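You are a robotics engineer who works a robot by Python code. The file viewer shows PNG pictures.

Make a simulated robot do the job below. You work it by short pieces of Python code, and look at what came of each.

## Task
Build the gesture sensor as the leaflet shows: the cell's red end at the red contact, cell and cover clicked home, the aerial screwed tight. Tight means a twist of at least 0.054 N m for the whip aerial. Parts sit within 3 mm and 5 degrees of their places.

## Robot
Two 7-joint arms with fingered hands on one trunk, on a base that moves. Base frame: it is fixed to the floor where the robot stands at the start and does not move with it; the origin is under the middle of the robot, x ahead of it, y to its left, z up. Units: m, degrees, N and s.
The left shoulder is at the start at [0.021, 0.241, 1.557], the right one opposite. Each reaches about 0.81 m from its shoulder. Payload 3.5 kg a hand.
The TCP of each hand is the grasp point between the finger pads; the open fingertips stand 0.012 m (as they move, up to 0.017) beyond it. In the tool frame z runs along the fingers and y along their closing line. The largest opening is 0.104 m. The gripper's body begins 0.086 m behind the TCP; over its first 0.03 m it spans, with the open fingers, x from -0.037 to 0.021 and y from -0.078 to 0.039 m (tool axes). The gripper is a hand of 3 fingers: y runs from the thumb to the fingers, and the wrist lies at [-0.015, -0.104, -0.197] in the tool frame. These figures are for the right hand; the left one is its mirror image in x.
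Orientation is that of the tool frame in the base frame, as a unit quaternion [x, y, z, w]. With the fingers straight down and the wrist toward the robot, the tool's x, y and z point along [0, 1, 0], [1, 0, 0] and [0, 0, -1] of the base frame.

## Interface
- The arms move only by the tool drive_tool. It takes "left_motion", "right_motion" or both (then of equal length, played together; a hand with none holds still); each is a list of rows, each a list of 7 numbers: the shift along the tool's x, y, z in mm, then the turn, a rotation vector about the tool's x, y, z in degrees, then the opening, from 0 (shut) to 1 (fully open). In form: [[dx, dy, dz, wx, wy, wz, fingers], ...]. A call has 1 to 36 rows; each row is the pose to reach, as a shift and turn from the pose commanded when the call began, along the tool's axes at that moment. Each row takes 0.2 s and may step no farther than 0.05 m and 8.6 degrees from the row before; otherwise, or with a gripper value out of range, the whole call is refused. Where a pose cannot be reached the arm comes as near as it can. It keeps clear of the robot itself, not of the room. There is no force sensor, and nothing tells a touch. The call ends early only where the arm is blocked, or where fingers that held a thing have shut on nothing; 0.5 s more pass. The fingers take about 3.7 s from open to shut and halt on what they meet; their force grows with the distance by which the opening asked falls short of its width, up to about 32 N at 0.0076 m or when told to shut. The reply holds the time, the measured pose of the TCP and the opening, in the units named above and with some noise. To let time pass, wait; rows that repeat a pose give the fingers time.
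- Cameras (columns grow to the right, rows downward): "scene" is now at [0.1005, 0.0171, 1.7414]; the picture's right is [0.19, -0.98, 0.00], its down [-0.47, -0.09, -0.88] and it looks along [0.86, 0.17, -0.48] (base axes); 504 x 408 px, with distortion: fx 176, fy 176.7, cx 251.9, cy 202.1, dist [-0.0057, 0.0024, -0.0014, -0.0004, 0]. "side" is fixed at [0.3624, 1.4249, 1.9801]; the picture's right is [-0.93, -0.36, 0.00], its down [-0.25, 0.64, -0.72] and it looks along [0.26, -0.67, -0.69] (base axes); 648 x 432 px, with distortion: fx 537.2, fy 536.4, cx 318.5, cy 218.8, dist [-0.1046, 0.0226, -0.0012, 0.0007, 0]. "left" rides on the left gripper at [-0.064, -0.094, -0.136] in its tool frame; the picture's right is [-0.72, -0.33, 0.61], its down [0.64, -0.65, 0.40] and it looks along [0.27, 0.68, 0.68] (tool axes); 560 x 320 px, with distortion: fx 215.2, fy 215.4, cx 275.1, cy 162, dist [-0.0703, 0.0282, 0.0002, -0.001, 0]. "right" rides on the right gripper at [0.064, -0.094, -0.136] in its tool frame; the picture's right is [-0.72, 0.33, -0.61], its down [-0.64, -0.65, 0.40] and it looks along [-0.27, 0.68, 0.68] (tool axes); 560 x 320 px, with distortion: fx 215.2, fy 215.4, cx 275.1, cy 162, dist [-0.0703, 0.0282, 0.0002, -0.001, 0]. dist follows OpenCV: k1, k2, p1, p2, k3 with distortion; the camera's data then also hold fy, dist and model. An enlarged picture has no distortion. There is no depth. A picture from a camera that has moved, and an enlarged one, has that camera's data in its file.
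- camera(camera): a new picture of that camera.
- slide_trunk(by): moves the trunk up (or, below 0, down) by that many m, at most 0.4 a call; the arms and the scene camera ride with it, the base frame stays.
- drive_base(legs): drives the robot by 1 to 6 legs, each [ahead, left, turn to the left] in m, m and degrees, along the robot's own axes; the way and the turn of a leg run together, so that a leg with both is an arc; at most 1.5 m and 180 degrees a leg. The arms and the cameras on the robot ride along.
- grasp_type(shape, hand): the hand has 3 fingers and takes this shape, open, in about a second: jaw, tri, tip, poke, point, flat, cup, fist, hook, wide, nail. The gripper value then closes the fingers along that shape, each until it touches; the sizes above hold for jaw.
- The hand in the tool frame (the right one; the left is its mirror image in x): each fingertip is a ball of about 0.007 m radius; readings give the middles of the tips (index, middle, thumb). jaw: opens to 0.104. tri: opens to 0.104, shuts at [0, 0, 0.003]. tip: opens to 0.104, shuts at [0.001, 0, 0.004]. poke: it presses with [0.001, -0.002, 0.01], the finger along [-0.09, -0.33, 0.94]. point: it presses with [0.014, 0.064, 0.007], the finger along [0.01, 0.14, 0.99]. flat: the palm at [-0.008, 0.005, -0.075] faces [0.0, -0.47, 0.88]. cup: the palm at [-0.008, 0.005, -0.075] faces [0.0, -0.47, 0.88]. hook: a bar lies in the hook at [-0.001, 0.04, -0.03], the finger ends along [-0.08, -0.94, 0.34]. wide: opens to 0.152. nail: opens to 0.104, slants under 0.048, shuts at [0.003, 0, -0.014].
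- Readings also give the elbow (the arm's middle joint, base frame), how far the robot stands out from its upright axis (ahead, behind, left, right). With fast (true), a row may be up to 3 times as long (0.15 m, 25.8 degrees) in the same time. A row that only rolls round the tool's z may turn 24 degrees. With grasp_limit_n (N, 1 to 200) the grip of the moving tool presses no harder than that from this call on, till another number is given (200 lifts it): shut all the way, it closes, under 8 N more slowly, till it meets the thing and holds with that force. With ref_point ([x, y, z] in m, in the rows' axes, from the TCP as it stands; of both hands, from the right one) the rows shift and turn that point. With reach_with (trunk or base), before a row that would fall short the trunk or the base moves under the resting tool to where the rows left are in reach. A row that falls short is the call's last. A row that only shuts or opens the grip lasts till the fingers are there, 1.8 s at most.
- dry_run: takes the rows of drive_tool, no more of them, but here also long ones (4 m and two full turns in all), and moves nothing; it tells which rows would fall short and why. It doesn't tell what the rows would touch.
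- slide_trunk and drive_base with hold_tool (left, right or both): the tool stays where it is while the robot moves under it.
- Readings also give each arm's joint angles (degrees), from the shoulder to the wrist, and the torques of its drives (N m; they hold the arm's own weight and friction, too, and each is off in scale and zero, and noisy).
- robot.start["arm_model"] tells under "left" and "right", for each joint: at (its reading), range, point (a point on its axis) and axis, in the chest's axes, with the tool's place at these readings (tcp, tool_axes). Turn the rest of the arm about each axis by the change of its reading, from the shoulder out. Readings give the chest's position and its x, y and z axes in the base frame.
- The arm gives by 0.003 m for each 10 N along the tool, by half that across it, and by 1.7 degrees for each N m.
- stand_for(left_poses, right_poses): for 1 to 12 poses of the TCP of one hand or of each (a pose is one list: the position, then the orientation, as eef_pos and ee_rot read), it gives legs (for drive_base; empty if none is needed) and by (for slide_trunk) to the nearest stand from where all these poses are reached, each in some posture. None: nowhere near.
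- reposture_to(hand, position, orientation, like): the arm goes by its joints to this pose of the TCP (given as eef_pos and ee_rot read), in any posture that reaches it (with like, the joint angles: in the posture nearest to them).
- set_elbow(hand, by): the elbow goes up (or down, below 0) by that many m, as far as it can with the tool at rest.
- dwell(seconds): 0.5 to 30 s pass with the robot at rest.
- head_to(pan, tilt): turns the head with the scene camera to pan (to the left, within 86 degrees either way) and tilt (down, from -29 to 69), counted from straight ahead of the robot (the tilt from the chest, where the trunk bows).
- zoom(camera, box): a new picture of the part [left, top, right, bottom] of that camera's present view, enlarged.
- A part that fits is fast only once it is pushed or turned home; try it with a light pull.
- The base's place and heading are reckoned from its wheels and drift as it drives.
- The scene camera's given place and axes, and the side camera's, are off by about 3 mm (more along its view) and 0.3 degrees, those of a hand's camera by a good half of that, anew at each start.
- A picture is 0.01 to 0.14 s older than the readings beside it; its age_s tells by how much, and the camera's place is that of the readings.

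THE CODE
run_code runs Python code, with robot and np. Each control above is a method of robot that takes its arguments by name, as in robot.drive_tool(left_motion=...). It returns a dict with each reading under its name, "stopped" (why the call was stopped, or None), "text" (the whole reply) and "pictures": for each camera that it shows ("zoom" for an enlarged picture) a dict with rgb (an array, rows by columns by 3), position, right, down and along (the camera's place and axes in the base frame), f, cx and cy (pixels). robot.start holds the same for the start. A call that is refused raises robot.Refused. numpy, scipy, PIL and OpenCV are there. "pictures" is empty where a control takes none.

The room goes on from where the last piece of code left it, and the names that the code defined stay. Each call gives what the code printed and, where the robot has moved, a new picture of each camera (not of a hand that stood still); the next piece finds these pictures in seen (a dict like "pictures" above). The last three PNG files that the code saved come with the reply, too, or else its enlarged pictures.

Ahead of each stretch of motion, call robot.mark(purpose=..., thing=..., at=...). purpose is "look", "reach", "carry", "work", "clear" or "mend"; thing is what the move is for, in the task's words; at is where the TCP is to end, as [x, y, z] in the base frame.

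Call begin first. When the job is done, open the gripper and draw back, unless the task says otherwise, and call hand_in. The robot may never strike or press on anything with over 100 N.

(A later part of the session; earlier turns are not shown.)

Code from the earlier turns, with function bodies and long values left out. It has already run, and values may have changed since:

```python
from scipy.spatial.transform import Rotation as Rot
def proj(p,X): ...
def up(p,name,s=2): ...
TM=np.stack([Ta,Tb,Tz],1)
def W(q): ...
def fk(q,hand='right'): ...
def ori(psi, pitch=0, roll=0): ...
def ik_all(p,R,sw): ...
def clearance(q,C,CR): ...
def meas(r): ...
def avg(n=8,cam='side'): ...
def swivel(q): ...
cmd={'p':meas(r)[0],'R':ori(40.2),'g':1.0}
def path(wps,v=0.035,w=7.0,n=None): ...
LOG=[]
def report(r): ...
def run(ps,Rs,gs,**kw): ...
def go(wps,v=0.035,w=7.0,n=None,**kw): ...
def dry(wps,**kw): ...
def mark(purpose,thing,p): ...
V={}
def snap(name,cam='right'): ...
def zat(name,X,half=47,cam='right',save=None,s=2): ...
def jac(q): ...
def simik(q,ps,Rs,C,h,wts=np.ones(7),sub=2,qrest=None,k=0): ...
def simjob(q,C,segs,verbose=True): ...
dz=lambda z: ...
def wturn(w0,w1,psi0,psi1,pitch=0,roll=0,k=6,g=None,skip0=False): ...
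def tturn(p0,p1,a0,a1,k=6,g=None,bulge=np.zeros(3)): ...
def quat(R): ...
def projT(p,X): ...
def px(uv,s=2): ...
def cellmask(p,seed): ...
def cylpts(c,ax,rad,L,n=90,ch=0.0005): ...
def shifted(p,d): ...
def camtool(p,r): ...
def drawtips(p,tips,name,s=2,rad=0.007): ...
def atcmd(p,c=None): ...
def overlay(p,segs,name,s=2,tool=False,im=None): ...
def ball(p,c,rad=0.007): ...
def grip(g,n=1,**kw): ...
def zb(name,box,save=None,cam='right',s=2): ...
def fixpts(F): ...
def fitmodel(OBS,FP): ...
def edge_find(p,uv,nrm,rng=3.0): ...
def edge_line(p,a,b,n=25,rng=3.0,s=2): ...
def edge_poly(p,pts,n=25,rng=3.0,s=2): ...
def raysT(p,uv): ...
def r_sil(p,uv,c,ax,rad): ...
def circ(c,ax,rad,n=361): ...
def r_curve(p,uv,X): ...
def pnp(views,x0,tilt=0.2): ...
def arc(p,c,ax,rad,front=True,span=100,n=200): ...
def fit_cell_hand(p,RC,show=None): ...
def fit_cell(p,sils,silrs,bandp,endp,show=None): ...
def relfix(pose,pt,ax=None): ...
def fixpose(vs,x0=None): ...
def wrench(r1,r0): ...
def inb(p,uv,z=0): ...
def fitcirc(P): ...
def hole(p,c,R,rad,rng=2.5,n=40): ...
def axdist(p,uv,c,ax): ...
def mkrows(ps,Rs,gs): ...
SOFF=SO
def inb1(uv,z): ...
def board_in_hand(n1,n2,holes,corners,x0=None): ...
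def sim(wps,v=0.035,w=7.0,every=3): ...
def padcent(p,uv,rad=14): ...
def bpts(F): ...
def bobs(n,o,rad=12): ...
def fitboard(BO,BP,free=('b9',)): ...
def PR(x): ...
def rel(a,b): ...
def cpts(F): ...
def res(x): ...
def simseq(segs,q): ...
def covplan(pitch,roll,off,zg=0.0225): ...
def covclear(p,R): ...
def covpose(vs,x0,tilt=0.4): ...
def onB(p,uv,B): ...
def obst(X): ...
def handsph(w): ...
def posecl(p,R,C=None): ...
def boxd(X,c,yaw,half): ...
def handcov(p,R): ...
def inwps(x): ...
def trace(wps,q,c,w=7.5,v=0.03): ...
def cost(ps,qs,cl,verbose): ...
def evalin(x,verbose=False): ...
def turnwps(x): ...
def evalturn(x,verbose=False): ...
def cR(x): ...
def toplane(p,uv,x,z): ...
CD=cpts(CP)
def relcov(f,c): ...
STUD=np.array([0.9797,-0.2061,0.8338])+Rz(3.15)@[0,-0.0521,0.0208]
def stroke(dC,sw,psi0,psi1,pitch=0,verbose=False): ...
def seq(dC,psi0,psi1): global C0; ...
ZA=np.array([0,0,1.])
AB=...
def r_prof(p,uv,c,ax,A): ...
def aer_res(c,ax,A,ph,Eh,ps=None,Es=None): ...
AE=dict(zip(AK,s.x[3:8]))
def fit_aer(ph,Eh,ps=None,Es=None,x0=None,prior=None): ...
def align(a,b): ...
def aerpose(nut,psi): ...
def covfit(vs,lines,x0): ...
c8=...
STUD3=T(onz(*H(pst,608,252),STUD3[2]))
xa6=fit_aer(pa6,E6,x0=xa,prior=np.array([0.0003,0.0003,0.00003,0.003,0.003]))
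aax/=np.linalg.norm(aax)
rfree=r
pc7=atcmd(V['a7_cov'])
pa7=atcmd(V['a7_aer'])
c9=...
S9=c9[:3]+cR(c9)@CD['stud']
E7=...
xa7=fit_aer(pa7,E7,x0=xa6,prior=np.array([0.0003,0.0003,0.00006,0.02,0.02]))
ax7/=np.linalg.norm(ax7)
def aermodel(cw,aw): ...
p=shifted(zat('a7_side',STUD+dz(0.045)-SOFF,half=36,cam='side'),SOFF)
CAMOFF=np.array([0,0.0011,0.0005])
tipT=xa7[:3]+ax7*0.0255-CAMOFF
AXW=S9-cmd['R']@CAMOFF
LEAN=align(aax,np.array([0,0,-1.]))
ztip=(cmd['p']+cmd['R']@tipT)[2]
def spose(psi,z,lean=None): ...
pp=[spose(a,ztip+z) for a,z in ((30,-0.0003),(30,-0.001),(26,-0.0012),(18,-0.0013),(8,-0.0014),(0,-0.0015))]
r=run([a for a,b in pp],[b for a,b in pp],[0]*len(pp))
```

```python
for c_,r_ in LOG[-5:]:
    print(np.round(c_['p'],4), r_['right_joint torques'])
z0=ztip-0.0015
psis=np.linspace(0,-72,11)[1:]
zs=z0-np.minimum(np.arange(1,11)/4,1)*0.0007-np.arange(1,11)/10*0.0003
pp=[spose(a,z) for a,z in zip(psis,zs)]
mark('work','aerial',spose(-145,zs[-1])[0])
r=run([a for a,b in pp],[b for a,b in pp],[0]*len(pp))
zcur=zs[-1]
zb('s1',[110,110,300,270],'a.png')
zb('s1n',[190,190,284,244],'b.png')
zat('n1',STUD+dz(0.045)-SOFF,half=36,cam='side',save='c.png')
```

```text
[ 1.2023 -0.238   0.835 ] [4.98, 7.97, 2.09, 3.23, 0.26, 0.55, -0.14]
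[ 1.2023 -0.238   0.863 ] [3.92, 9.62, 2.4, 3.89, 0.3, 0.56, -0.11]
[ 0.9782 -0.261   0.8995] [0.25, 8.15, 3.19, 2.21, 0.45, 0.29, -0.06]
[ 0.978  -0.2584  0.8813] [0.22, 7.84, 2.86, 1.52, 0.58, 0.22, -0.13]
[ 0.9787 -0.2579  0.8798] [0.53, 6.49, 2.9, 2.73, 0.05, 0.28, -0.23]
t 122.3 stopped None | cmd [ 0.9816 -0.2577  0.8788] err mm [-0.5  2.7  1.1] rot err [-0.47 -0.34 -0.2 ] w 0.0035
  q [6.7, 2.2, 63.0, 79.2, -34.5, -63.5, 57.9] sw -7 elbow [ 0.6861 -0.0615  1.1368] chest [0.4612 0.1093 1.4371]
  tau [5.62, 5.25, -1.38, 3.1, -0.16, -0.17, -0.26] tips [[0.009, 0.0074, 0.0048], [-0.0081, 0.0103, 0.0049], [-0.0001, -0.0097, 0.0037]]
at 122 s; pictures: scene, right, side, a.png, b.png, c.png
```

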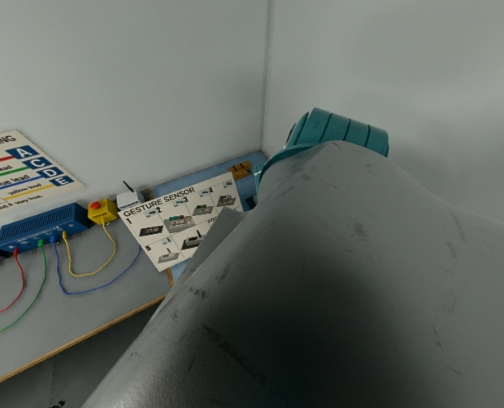

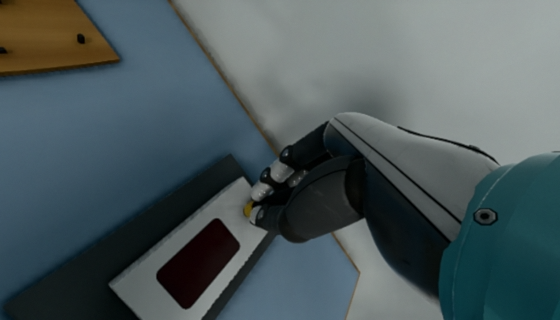

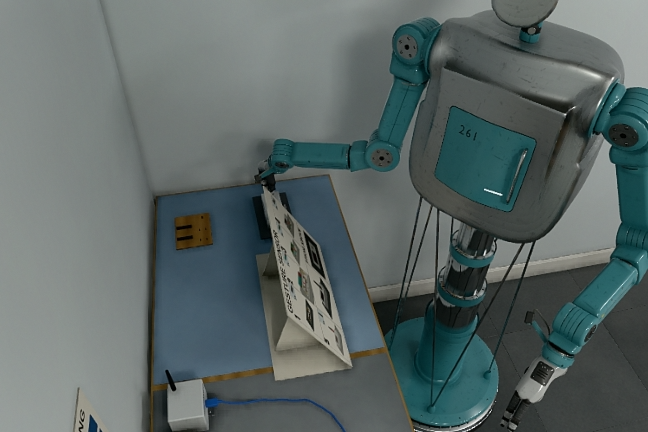

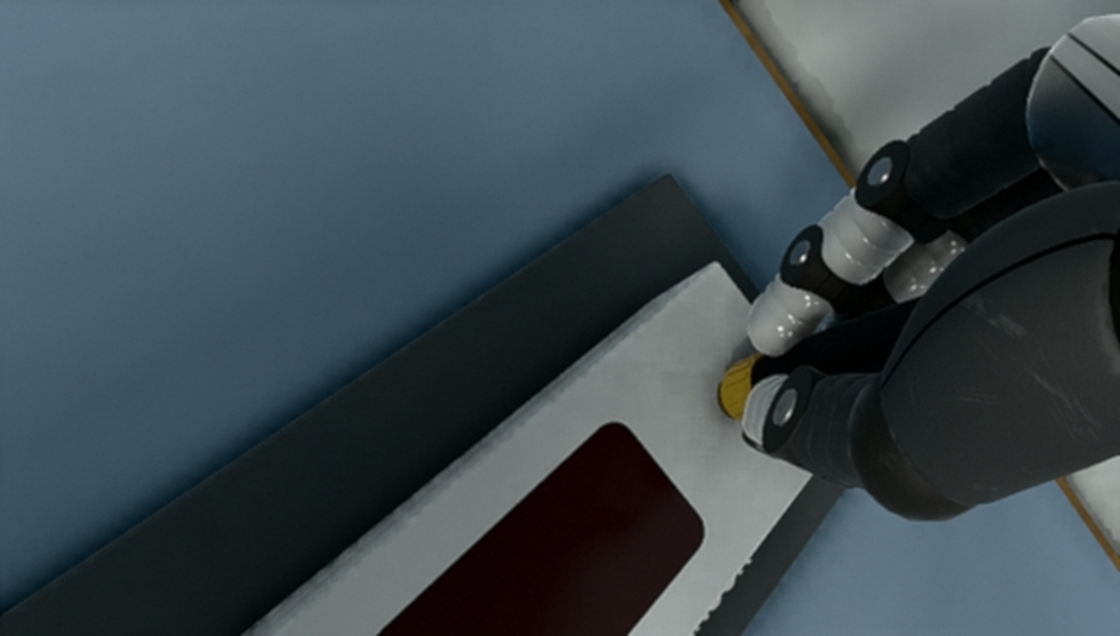

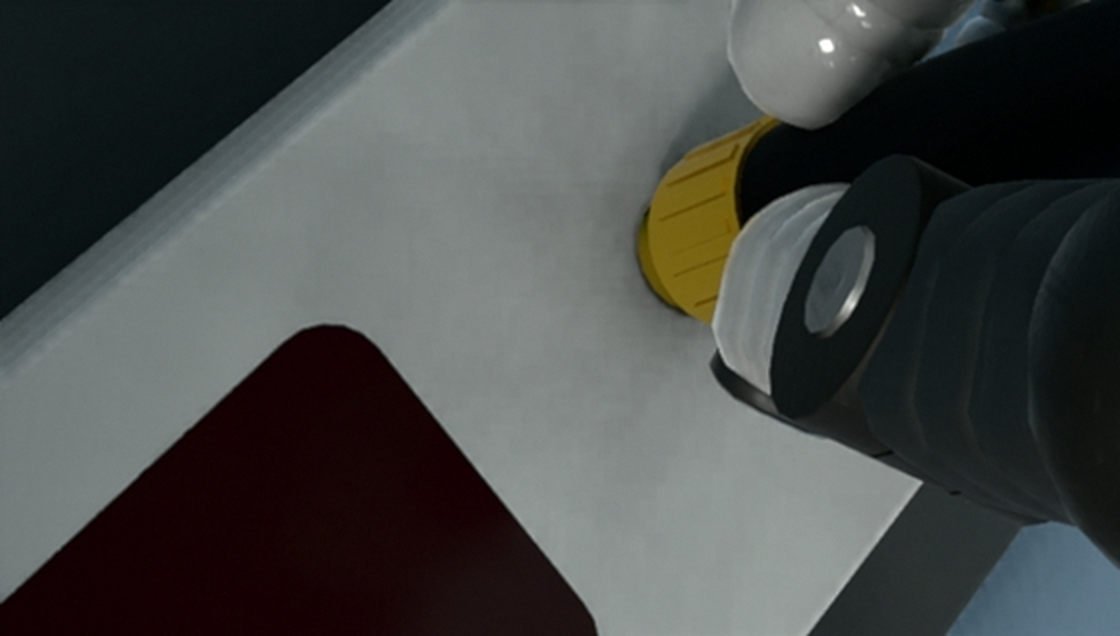

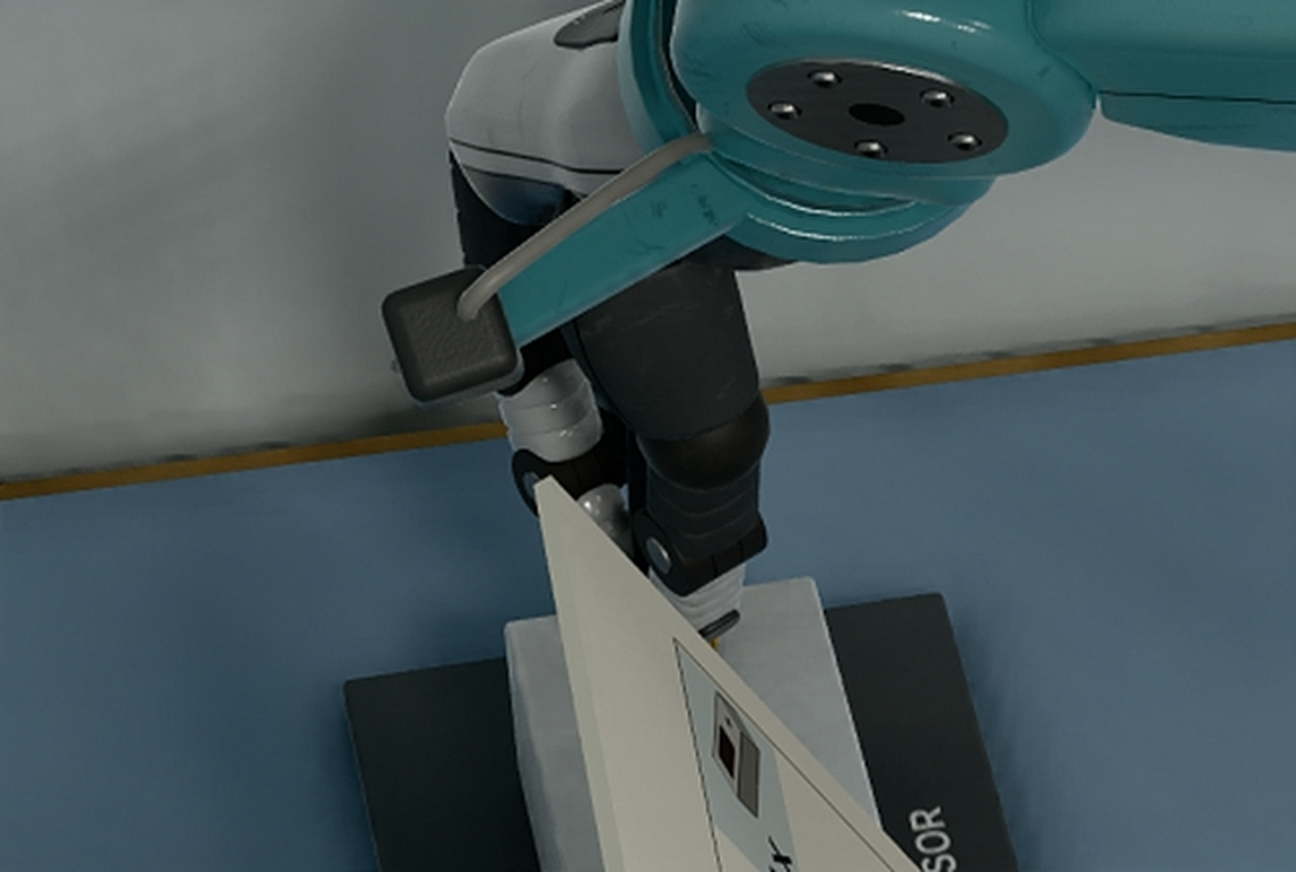

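```python
psis=np.linspace(-72,-144,11)[1:]
zs=zcur-np.arange(1,11)/10*0.0004
pp=[spose(a,z) for a,z in zip(psis,zs)]
d=robot.dry_run(right_motion=mkrows([a for a,b in pp],[b for a,b in pp],[0]*len(pp)))
print(d['text'])
print([ (j['range']) for j in robot.start['arm_model']['right']['joints']] if 'joints' in robot.start['arm_model']['right'] else robot.start['arm_model']['right'].keys())
```

```text
every row is in reach
right fingertips at the last pose, as now bent (base frame): [[0.976, 0.292, 0.874], [0.959, 0.296, 0.873], [0.974, 0.311, 0.876]]
dict_keys(['at', 'range', 'point', 'axis', 'slides', 'tcp', 'tool_axes'])
at 122 s; pictures: scene, side
```

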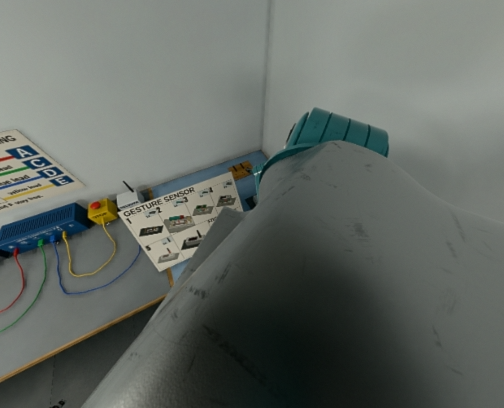

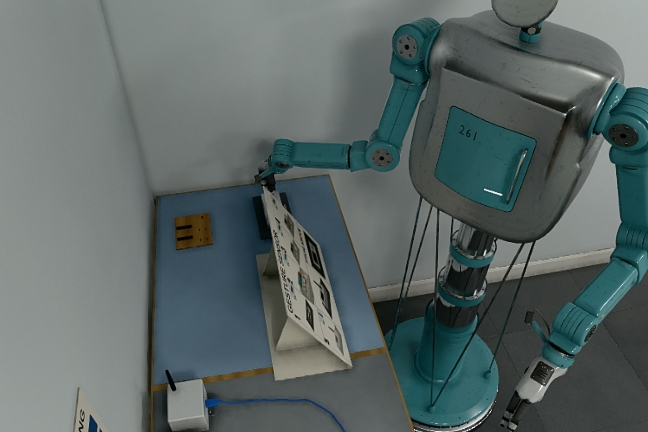

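```python
print(robot.start['arm_model']['right']['range'])
qs=sim([(a,b,0) for a,b in pp],every=1)
```

```text
[[-66.0, 170.0], [-23.0, 147.0], [-147.0, 147.0], [2.0, 144.0], [-164.0, 164.0], [-115.0, 115.0], [-172.0, 172.0]]
0 [ 0.9816 -0.2577  0.8788] [  8   3  64  78 -35 -65  59] sw -8 [0.089 0.331 0.069]
1 [ 0.9818 -0.2578  0.8788] [  9   3  64  77 -38 -66  63] sw -10 [0.089 0.322 0.074]
2 [ 0.982  -0.258   0.8787] [ 12   4  66  74 -42 -69  69] sw -13 [0.089 0.311 0.074]
3 [ 0.9822 -0.2582  0.8787] [ 15   5  67  72 -45 -71  74] sw -16 [0.09  0.3   0.069]
4 [ 0.9824 -0.2585  0.8786] [ 17   6  68  69 -48 -74  80] sw -18 [0.089 0.29  0.064]
5 [ 0.9825 -0.2587  0.8786] [ 19   8  69  65 -50 -76  86] sw -21 [0.089 0.28  0.061]
6 [ 0.9826 -0.259   0.8786] [ 21  10  71  61 -52 -78  92] sw -23 [0.089 0.271 0.059]
7 [ 0.9827 -0.2592  0.8785] [ 23  12  72  57 -53 -80  97] sw -25 [0.09  0.263 0.058]
8 [ 0.9827 -0.2595  0.8785] [ 25  15  73  53 -55 -82 103] sw -27 [0.091 0.257 0.059]
9 [ 0.9827 -0.2598  0.8785] [ 27  17  75  48 -55 -84 110] sw -29 [0.093 0.252 0.061]
10 [ 0.9827 -0.2601  0.8784] [ 29  20  76  43 -56 -86 116] sw -30 [0.096 0.248 0.065]
11 [ 0.9827 -0.2603  0.8784] [ 30  23  77  39 -56 -86 120] sw -32 [0.097 0.247 0.07 ]
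12 [ 0.9827 -0.2604  0.8784] [ 30  24  78  36 -56 -87 123] sw -32 [0.098 0.247 0.072]
min [0.0887 0.2466 0.0578]
at 122 s; pictures: none, as the robot has not moved
```

```python
psis=np.linspace(-72,-140,11)[1:]
zs=zcur-np.arange(1,11)/10*0.0004
pp=[spose(a,z) for a,z in zip(psis,zs)]
r=run([a for a,b in pp],[b for a,b in pp],[0]*len(pp))
zcur=zs[-1]
zb('s2',[110,110,300,270],'a.png')
zb('s2n',[190,190,284,244],'b.png')
zat('n2',STUD+dz(0.045)-SOFF,half=36,cam='side',save='c.png')
```

```text
t 124.8 stopped None | cmd [ 0.9827 -0.2602  0.8784] err mm [-0.9  1.   0.5] rot err [-0.28 -0.07 -0.08] w 0.0023
  q [29.2, 21.6, 76.4, 40.3, -55.8, -86.2, 119.0] sw -31 elbow [ 0.8218 -0.0798  1.2033] chest [0.4608 0.1098 1.4371]
  tau [8.57, 7.65, -2.04, 2.21, -0.2, -0.2, -0.05] tips [[0.009, 0.0074, 0.0048], [-0.0089, 0.009, 0.0044], [-0.0004, -0.0114, 0.0029]]
at 125 s; pictures: scene, right, side, a.png, b.png, c.png
```

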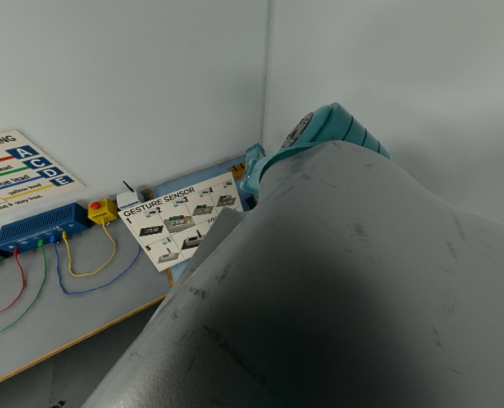

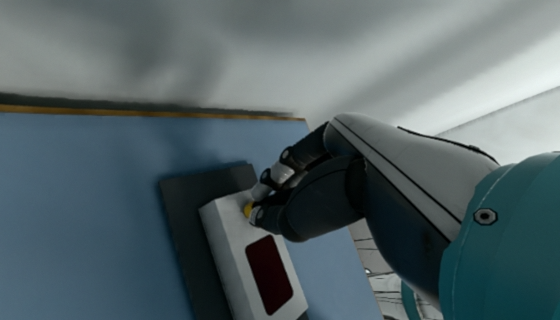

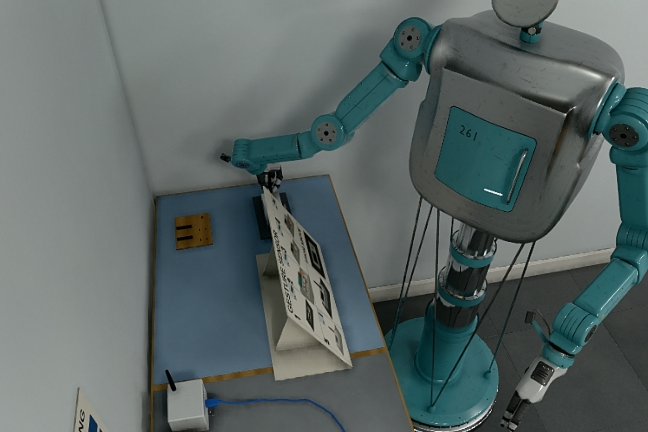

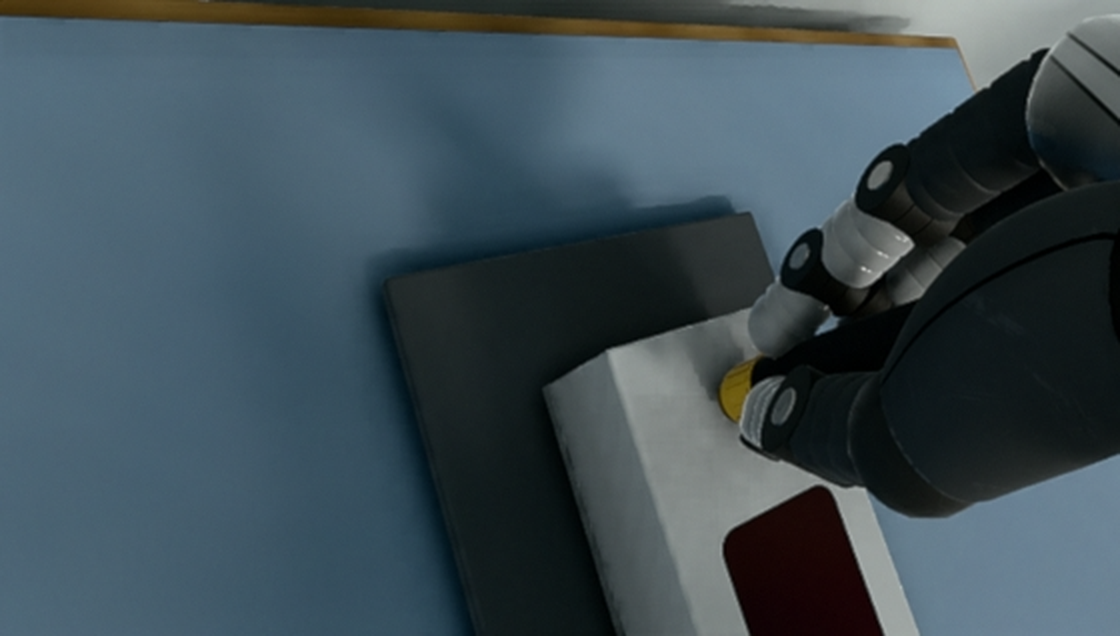

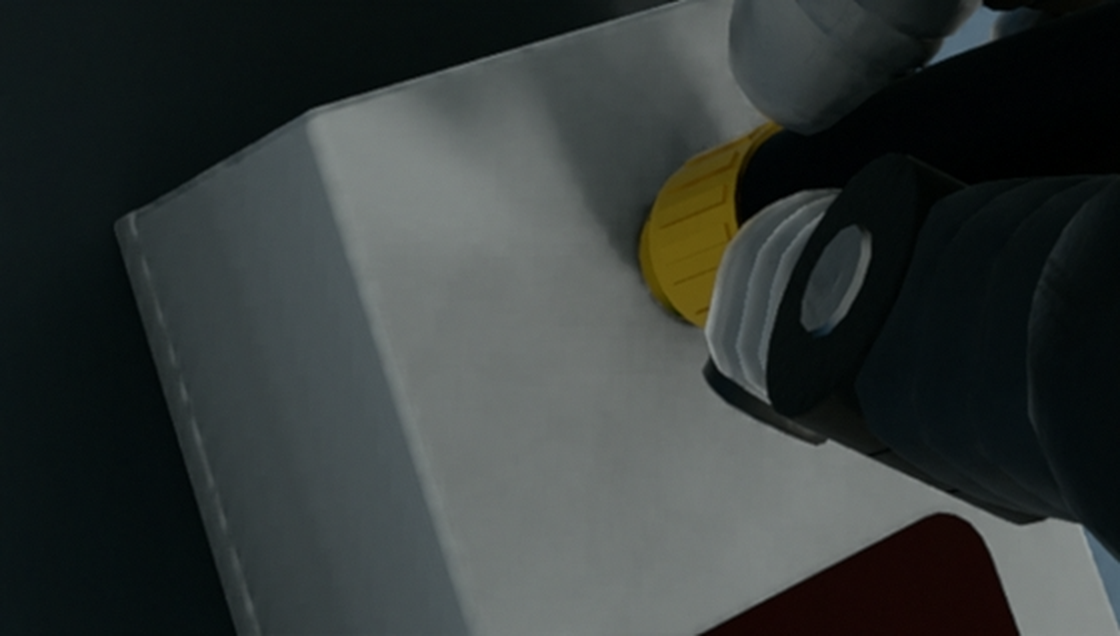

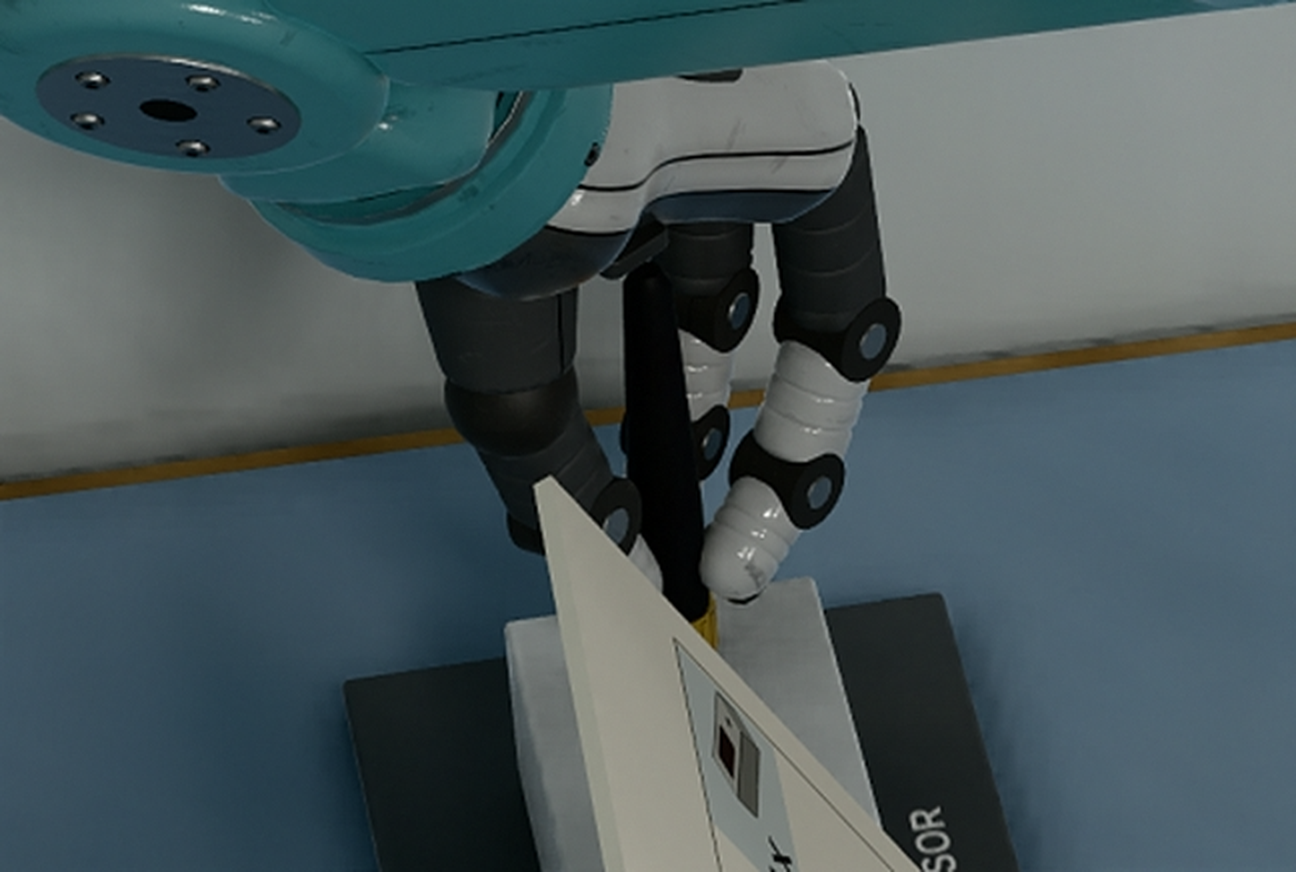

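```python
from PIL import Image
def crop(name,box,s=8,gain=1.0):
    a=V[name]['rgb'][box[1]:box[3],box[0]:box[2]].astype(float)
    a=np.clip((a/255)**0.6*255*gain,0,255).astype(np.uint8)
    return np.array(Image.fromarray(a).resize((a.shape[1]*s,a.shape[0]*s),Image.BICUBIC))
def cmpv(names,save='a.png'):
    top=np.hstack([crop(n,[300,115,350,165]) for n in names]);bot=np.hstack([crop(n,[325,280,375,330]) for n in names])
    im=np.vstack([top,bot]);im[::40,::4]=[255,0,0]
    Image.fromarray(im).save(save)
cmpv(['n','n2'])
for n in ['n','n2']:
    g=V[n]['rgb'].astype(float)
    print(n,np.round(g[124:138,324:327].mean((1,2))), np.round(g[303:315,349:353,0].mean(1)))
pr=lambda X:proj(V['n2'],W(X))[0]
print(pr(STUD+dz(0.01)-SOFF)-pr(STUD+dz(0.011)-SOFF))
```

```text
n [ 56.  80. 105. 117. 140.  96.   9.   0.   1.   2.   1.   2.   1.   3.] [ 4.  6. 15. 24. 45. 72. 91. 92. 91. 92. 92. 93.]
n2 [21. 22. 22. 21. 26. 29. 18.  3.  0.  1.  1.  1.  1.  0.] [ 3.  2.  5.  9. 19. 42. 77. 86. 86. 88. 92. 90.]
[0.178  2.1506]
at 125 s; pictures: a.png
```

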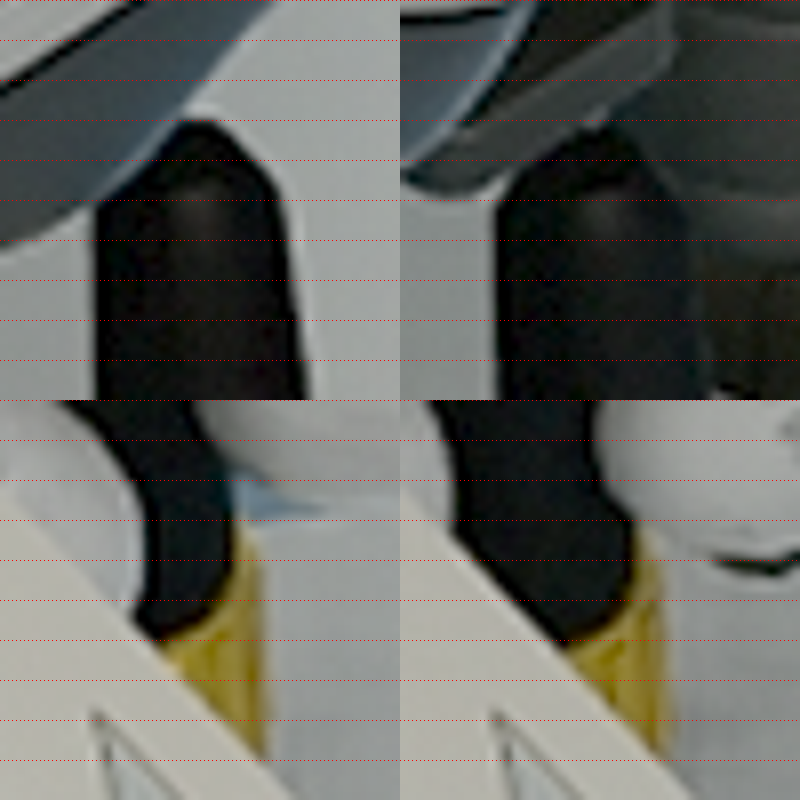

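```python
I3=np.eye(3)
GC=np.array([-0.0014,0.0016,0.0038])
def vpose(psi,z,k=1.0,lean=I3):
    R=ori(psi)@lean;return np.r_[AXW[:2],z]-R@(GC*np.array([k,k,1])),R
def backrows(psi0,psi1,z0,z1,lean0=I3,go_=0.22,vmax=16.0):
    rv=Rot.from_matrix(lean0).as_rotvec()
    rows=[(cmd['p'],cmd['R'],0.16)]
    rows.append((*vpose(psi0+4,(z0+z1)/2,0.5,Rot.from_rotvec(rv*0.5).as_matrix()),0.21))
    rows.append((*vpose(psi0+12,z1,0.0),go_))
    a0,a1=psi0+12,psi1-12
    n=int(np.ceil((a1-a0)/vmax+0.5));w=np.ones(n);w[0]=w[-1]=0.75;u=np.cumsum(w)/w.sum()
    for t in u: rows.append((*vpose(a0+(a1-a0)*t,z1,0.0),go_))
    rows.append((*vpose(psi1-4,z1,0.5),go_))
    rows.append((*vpose(psi1,z1,1.0),0.17))
    return rows
def runrows(rows,**kw): return run([x[0] for x in rows],[x[1] for x in rows],[x[2] for x in rows],**kw)
rows=backrows(-140,30,zcur,zcur+0.001,LEAN)
qs=sim(rows[1:],every=4)
print(np.round(np.array(mkrows([x[0] for x in rows],[x[1] for x in rows],[x[2] for x in rows])),2))
d=robot.dry_run(right_motion=mkrows([x[0] for x in rows],[x[1] for x in rows],[x[2] for x in rows]));print(d['text'])
CRr=TM.T@np.array(r['chest axes']).T;C_=cmd['p']-CRr@fk(np.array(r['right_joint angles']))[0]
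ok=np.min([clearance(q,C_,CRr) for q in qs])>0.025 and 'every row' in d['text']
if ok:
    mark('reach','aerial',rows[-1][0])
    try:
        r=runrows(rows);zcur+=0.001;rfree30=r
        zb('s3',AB,'a.png')
        zb('s3n',[190,190,284,244],'b.png')
        zat('n3',STUD+dz(0.045)-SOFF,half=36,cam='side',save='c.png')
    except robot.Refused as e: print('refused',e)
```

```text
0 [ 0.9827 -0.2602  0.8784] [ 29  22  76  40 -56 -86 119] sw -31 [0.096 0.248 0.068]
4 [ 0.9812 -0.2598  0.8789] [ 28  19  75  45 -56 -85 115] sw -29 [0.095 0.25  0.059]
8 [ 0.9803 -0.2598  0.8794] [ 19   7  69  65 -53 -76  90] sw -21 [0.089 0.281 0.055]
12 [ 0.9803 -0.2598  0.8794] [  9   2  64  78 -40 -64  66] sw -11 [0.088 0.327 0.07 ]
16 [ 0.9803 -0.2598  0.8794] [ -4   2  59  85 -19 -54  41] sw 6 [0.09  0.345 0.069]
20 [ 0.9803 -0.2598  0.8794] [-18  10  49  85  10 -44  18] sw 33 [0.102 0.336 0.107]
24 [ 0.9803 -0.2598  0.8794] [-33  27  35  78  49 -30  -9] sw 67 [0.074 0.335 0.16 ]
28 [ 0.9786 -0.2594  0.8794] [-36  38  27  67  94 -31 -59] sw 83 [0.034 0.337 0.176]
29 [ 0.9782 -0.2594  0.8794] [-35  38  27  67  95 -32 -61] sw 82 [0.032 0.337 0.176]
min [0.0323 0.2475 0.0515]
[[   0.      0.      0.      0.      0.      0.      0.16]
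 [  -1.21    0.81   -0.47   -1.21    0.59   -4.      0.21]
 [  -1.91    1.56   -0.98   -2.4     1.17  -12.      0.22]
 [  -1.91    1.56   -0.98   -2.52    0.92  -23.52    0.22]
 [  -1.91    1.56   -0.98   -2.65    0.59  -38.89    0.22]
 [  -1.91    1.56   -0.98   -2.76    0.23  -54.25    0.22]
 [  -1.91    1.56   -0.98   -2.83   -0.14  -69.62    0.22]
 [  -1.91    1.56   -0.98   -2.88   -0.54  -84.98    0.22]
 [  -1.91    1.56   -0.98   -2.89   -0.95 -100.35    0.22]
 [  -1.91    1.56   -0.98   -2.86   -1.39 -115.71    0.22]
 [  -1.91    1.56   -0.98   -2.79   -1.86 -131.08    0.22]
 [  -1.91    1.56   -0.98   -2.67   -2.35 -146.44    0.22]
 [  -1.91    1.56   -0.98   -2.55   -2.74 -157.96    0.22]
 [  -2.79    2.17   -0.98   -2.44   -3.03 -165.96    0.22]
 [  -3.57    2.89   -0.99   -2.38   -3.17 -169.96    0.17]]
every row is in reach
right fingertips at the last pose, as now bent (base frame): [[0.961, 0.311, 0.875], [0.978, 0.304, 0.875], [0.961, 0.291, 0.876]]
t 129.2 stopped None | cmd [ 0.9782 -0.2594  0.8794] err mm [-0.1  2.1 -0.4] rot err [-0.33 -0.16  0.12] w 0.0188
  q [-35.5, 37.9, 27.6, 66.8, 94.5, -31.6, -61.0] sw 82 elbow [ 0.669  -0.2842  1.2354] chest [0.4612 0.1094 1.4368]
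  tau [0.49, 8.06, 3.02, 0.82, 0.48, 0.25, -0.04] tips [[0.0094, 0.0137, 0.0033], [-0.0085, 0.0139, 0.0028], [0.001, -0.0123, 0.0024]]
at 129 s; pictures: scene, right, side, a.png, b.png, c.png
```

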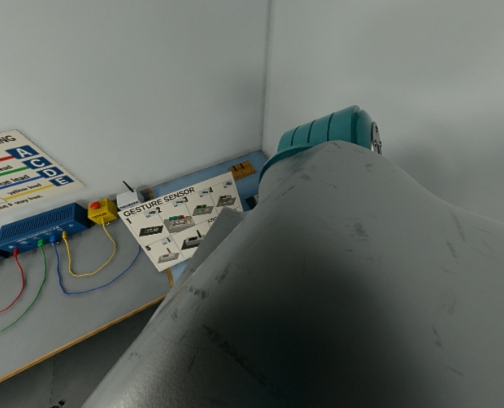

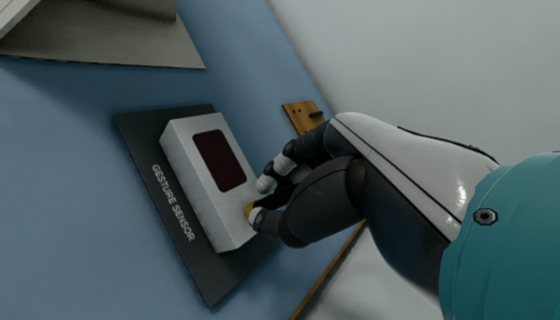

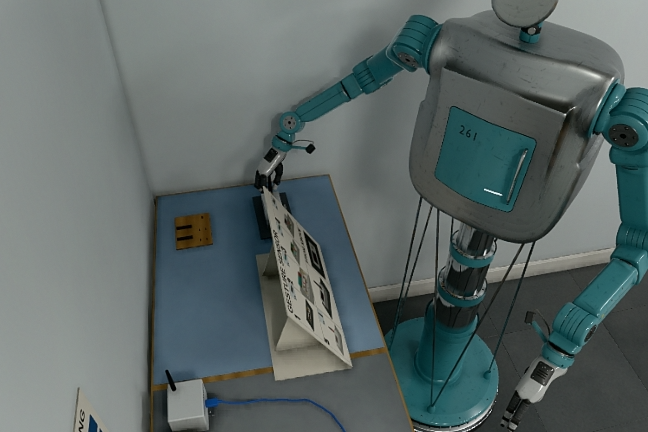

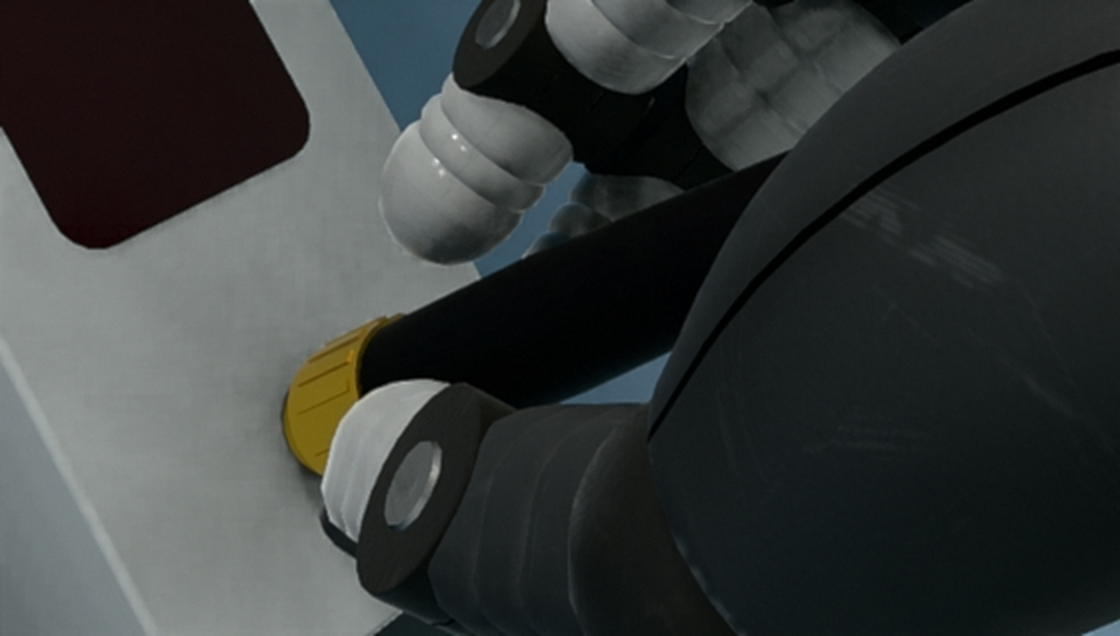

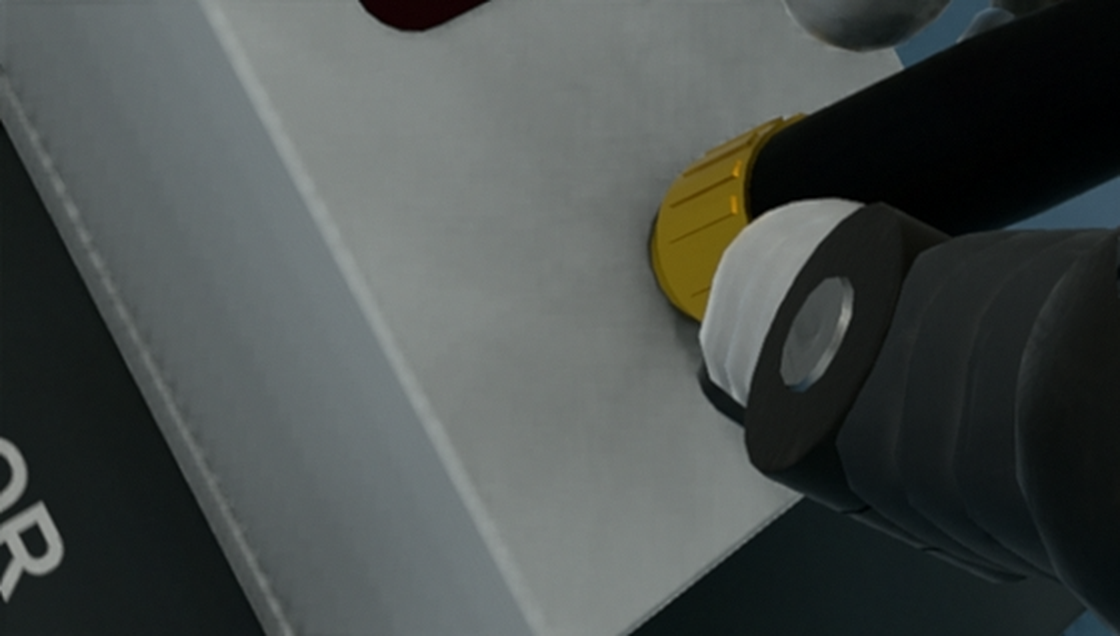

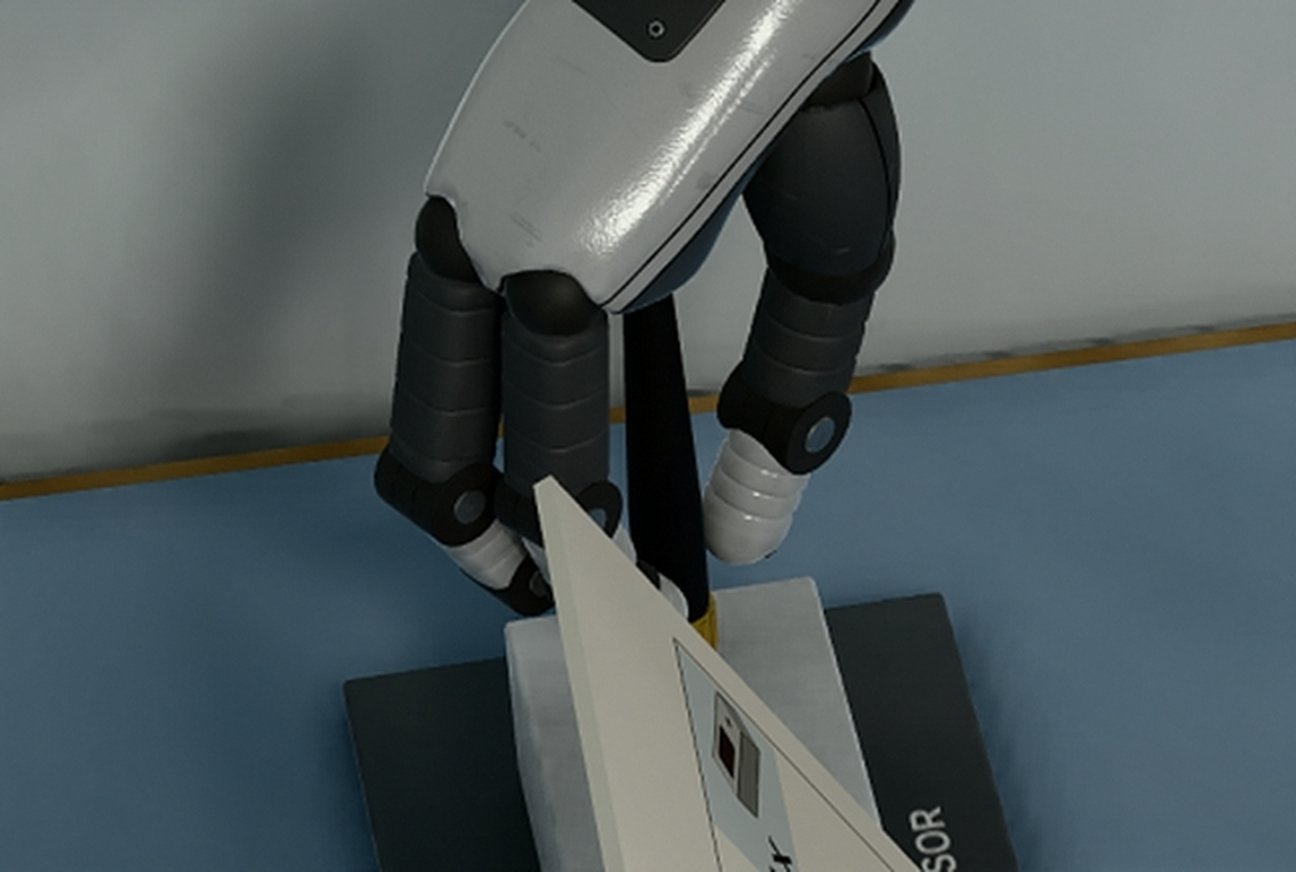

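```python
def nutedge(n):
    g=V[n]['rgb'].astype(float)[300:325,350:353,0].mean(1)
    hi=np.median(g[np.argmax(g>60)+2:np.argmax(g>60)+4]);i=np.argmax(g>hi/2)
    return 300+i-1+(hi/2-g[i-1])/(g[i]-g[i-1])
print([round(nutedge(n),2) for n in ('n','n2','n3')])
def strokerows(psi0,psi1,z0,push=0.0,close=False,pitch=0.0011,step=8.3):
    n=int(np.ceil(abs(psi1-psi0)/step+0.8));w=np.ones(n);w[0]=w[-1]=0.6;u=np.cumsum(w)/w.sum()
    rows=[(cmd['p'],cmd['R'],0.0)] if close else []
    for i,t in enumerate(u):
        a=psi0+(psi1-psi0)*t;z=z0-push*min(1,(i+1)/3)-pitch*(psi0-a)/360
        rows.append((*vpose(a,z),0.0))
    return rows,z
rows,z_=strokerows(30,-85,zcur,push=0.0008,close=True)
mark('work','aerial',vpose(-140,z_)[0])
r=runrows(rows,grasp_limit_n=8);zcur=z_
zb('s4',[110,110,300,270],'a.png')
zb('s4n',[190,190,284,244],'b.png')
zat('n4',STUD+dz(0.045)-SOFF,half=36,cam='side',save='c.png')
```

```text
[np.float64(306.48), np.float64(307.59), np.float64(307.6)]
t 133.6 stopped None | cmd [ 0.9815 -0.2581  0.8782] err mm [0.4 3.  0.6] rot err [-0.33 -0.39 -0.17] w 0.0054
  q [10.3, 2.8, 63.1, 75.2, -42.9, -67.3, 73.0] sw -11 elbow [ 0.7053 -0.0535  1.141 ] chest [0.4615 0.1097 1.4368]
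  tau [4.51, 6.31, -0.35, 3.21, -0.74, -0.41, -0.14] tips [[0.0086, 0.0074, 0.0035], [-0.0088, 0.0108, 0.004], [-0.0002, -0.01, 0.0025]]
at 134 s; pictures: scene, right, side, a.png, b.png, c.png
```

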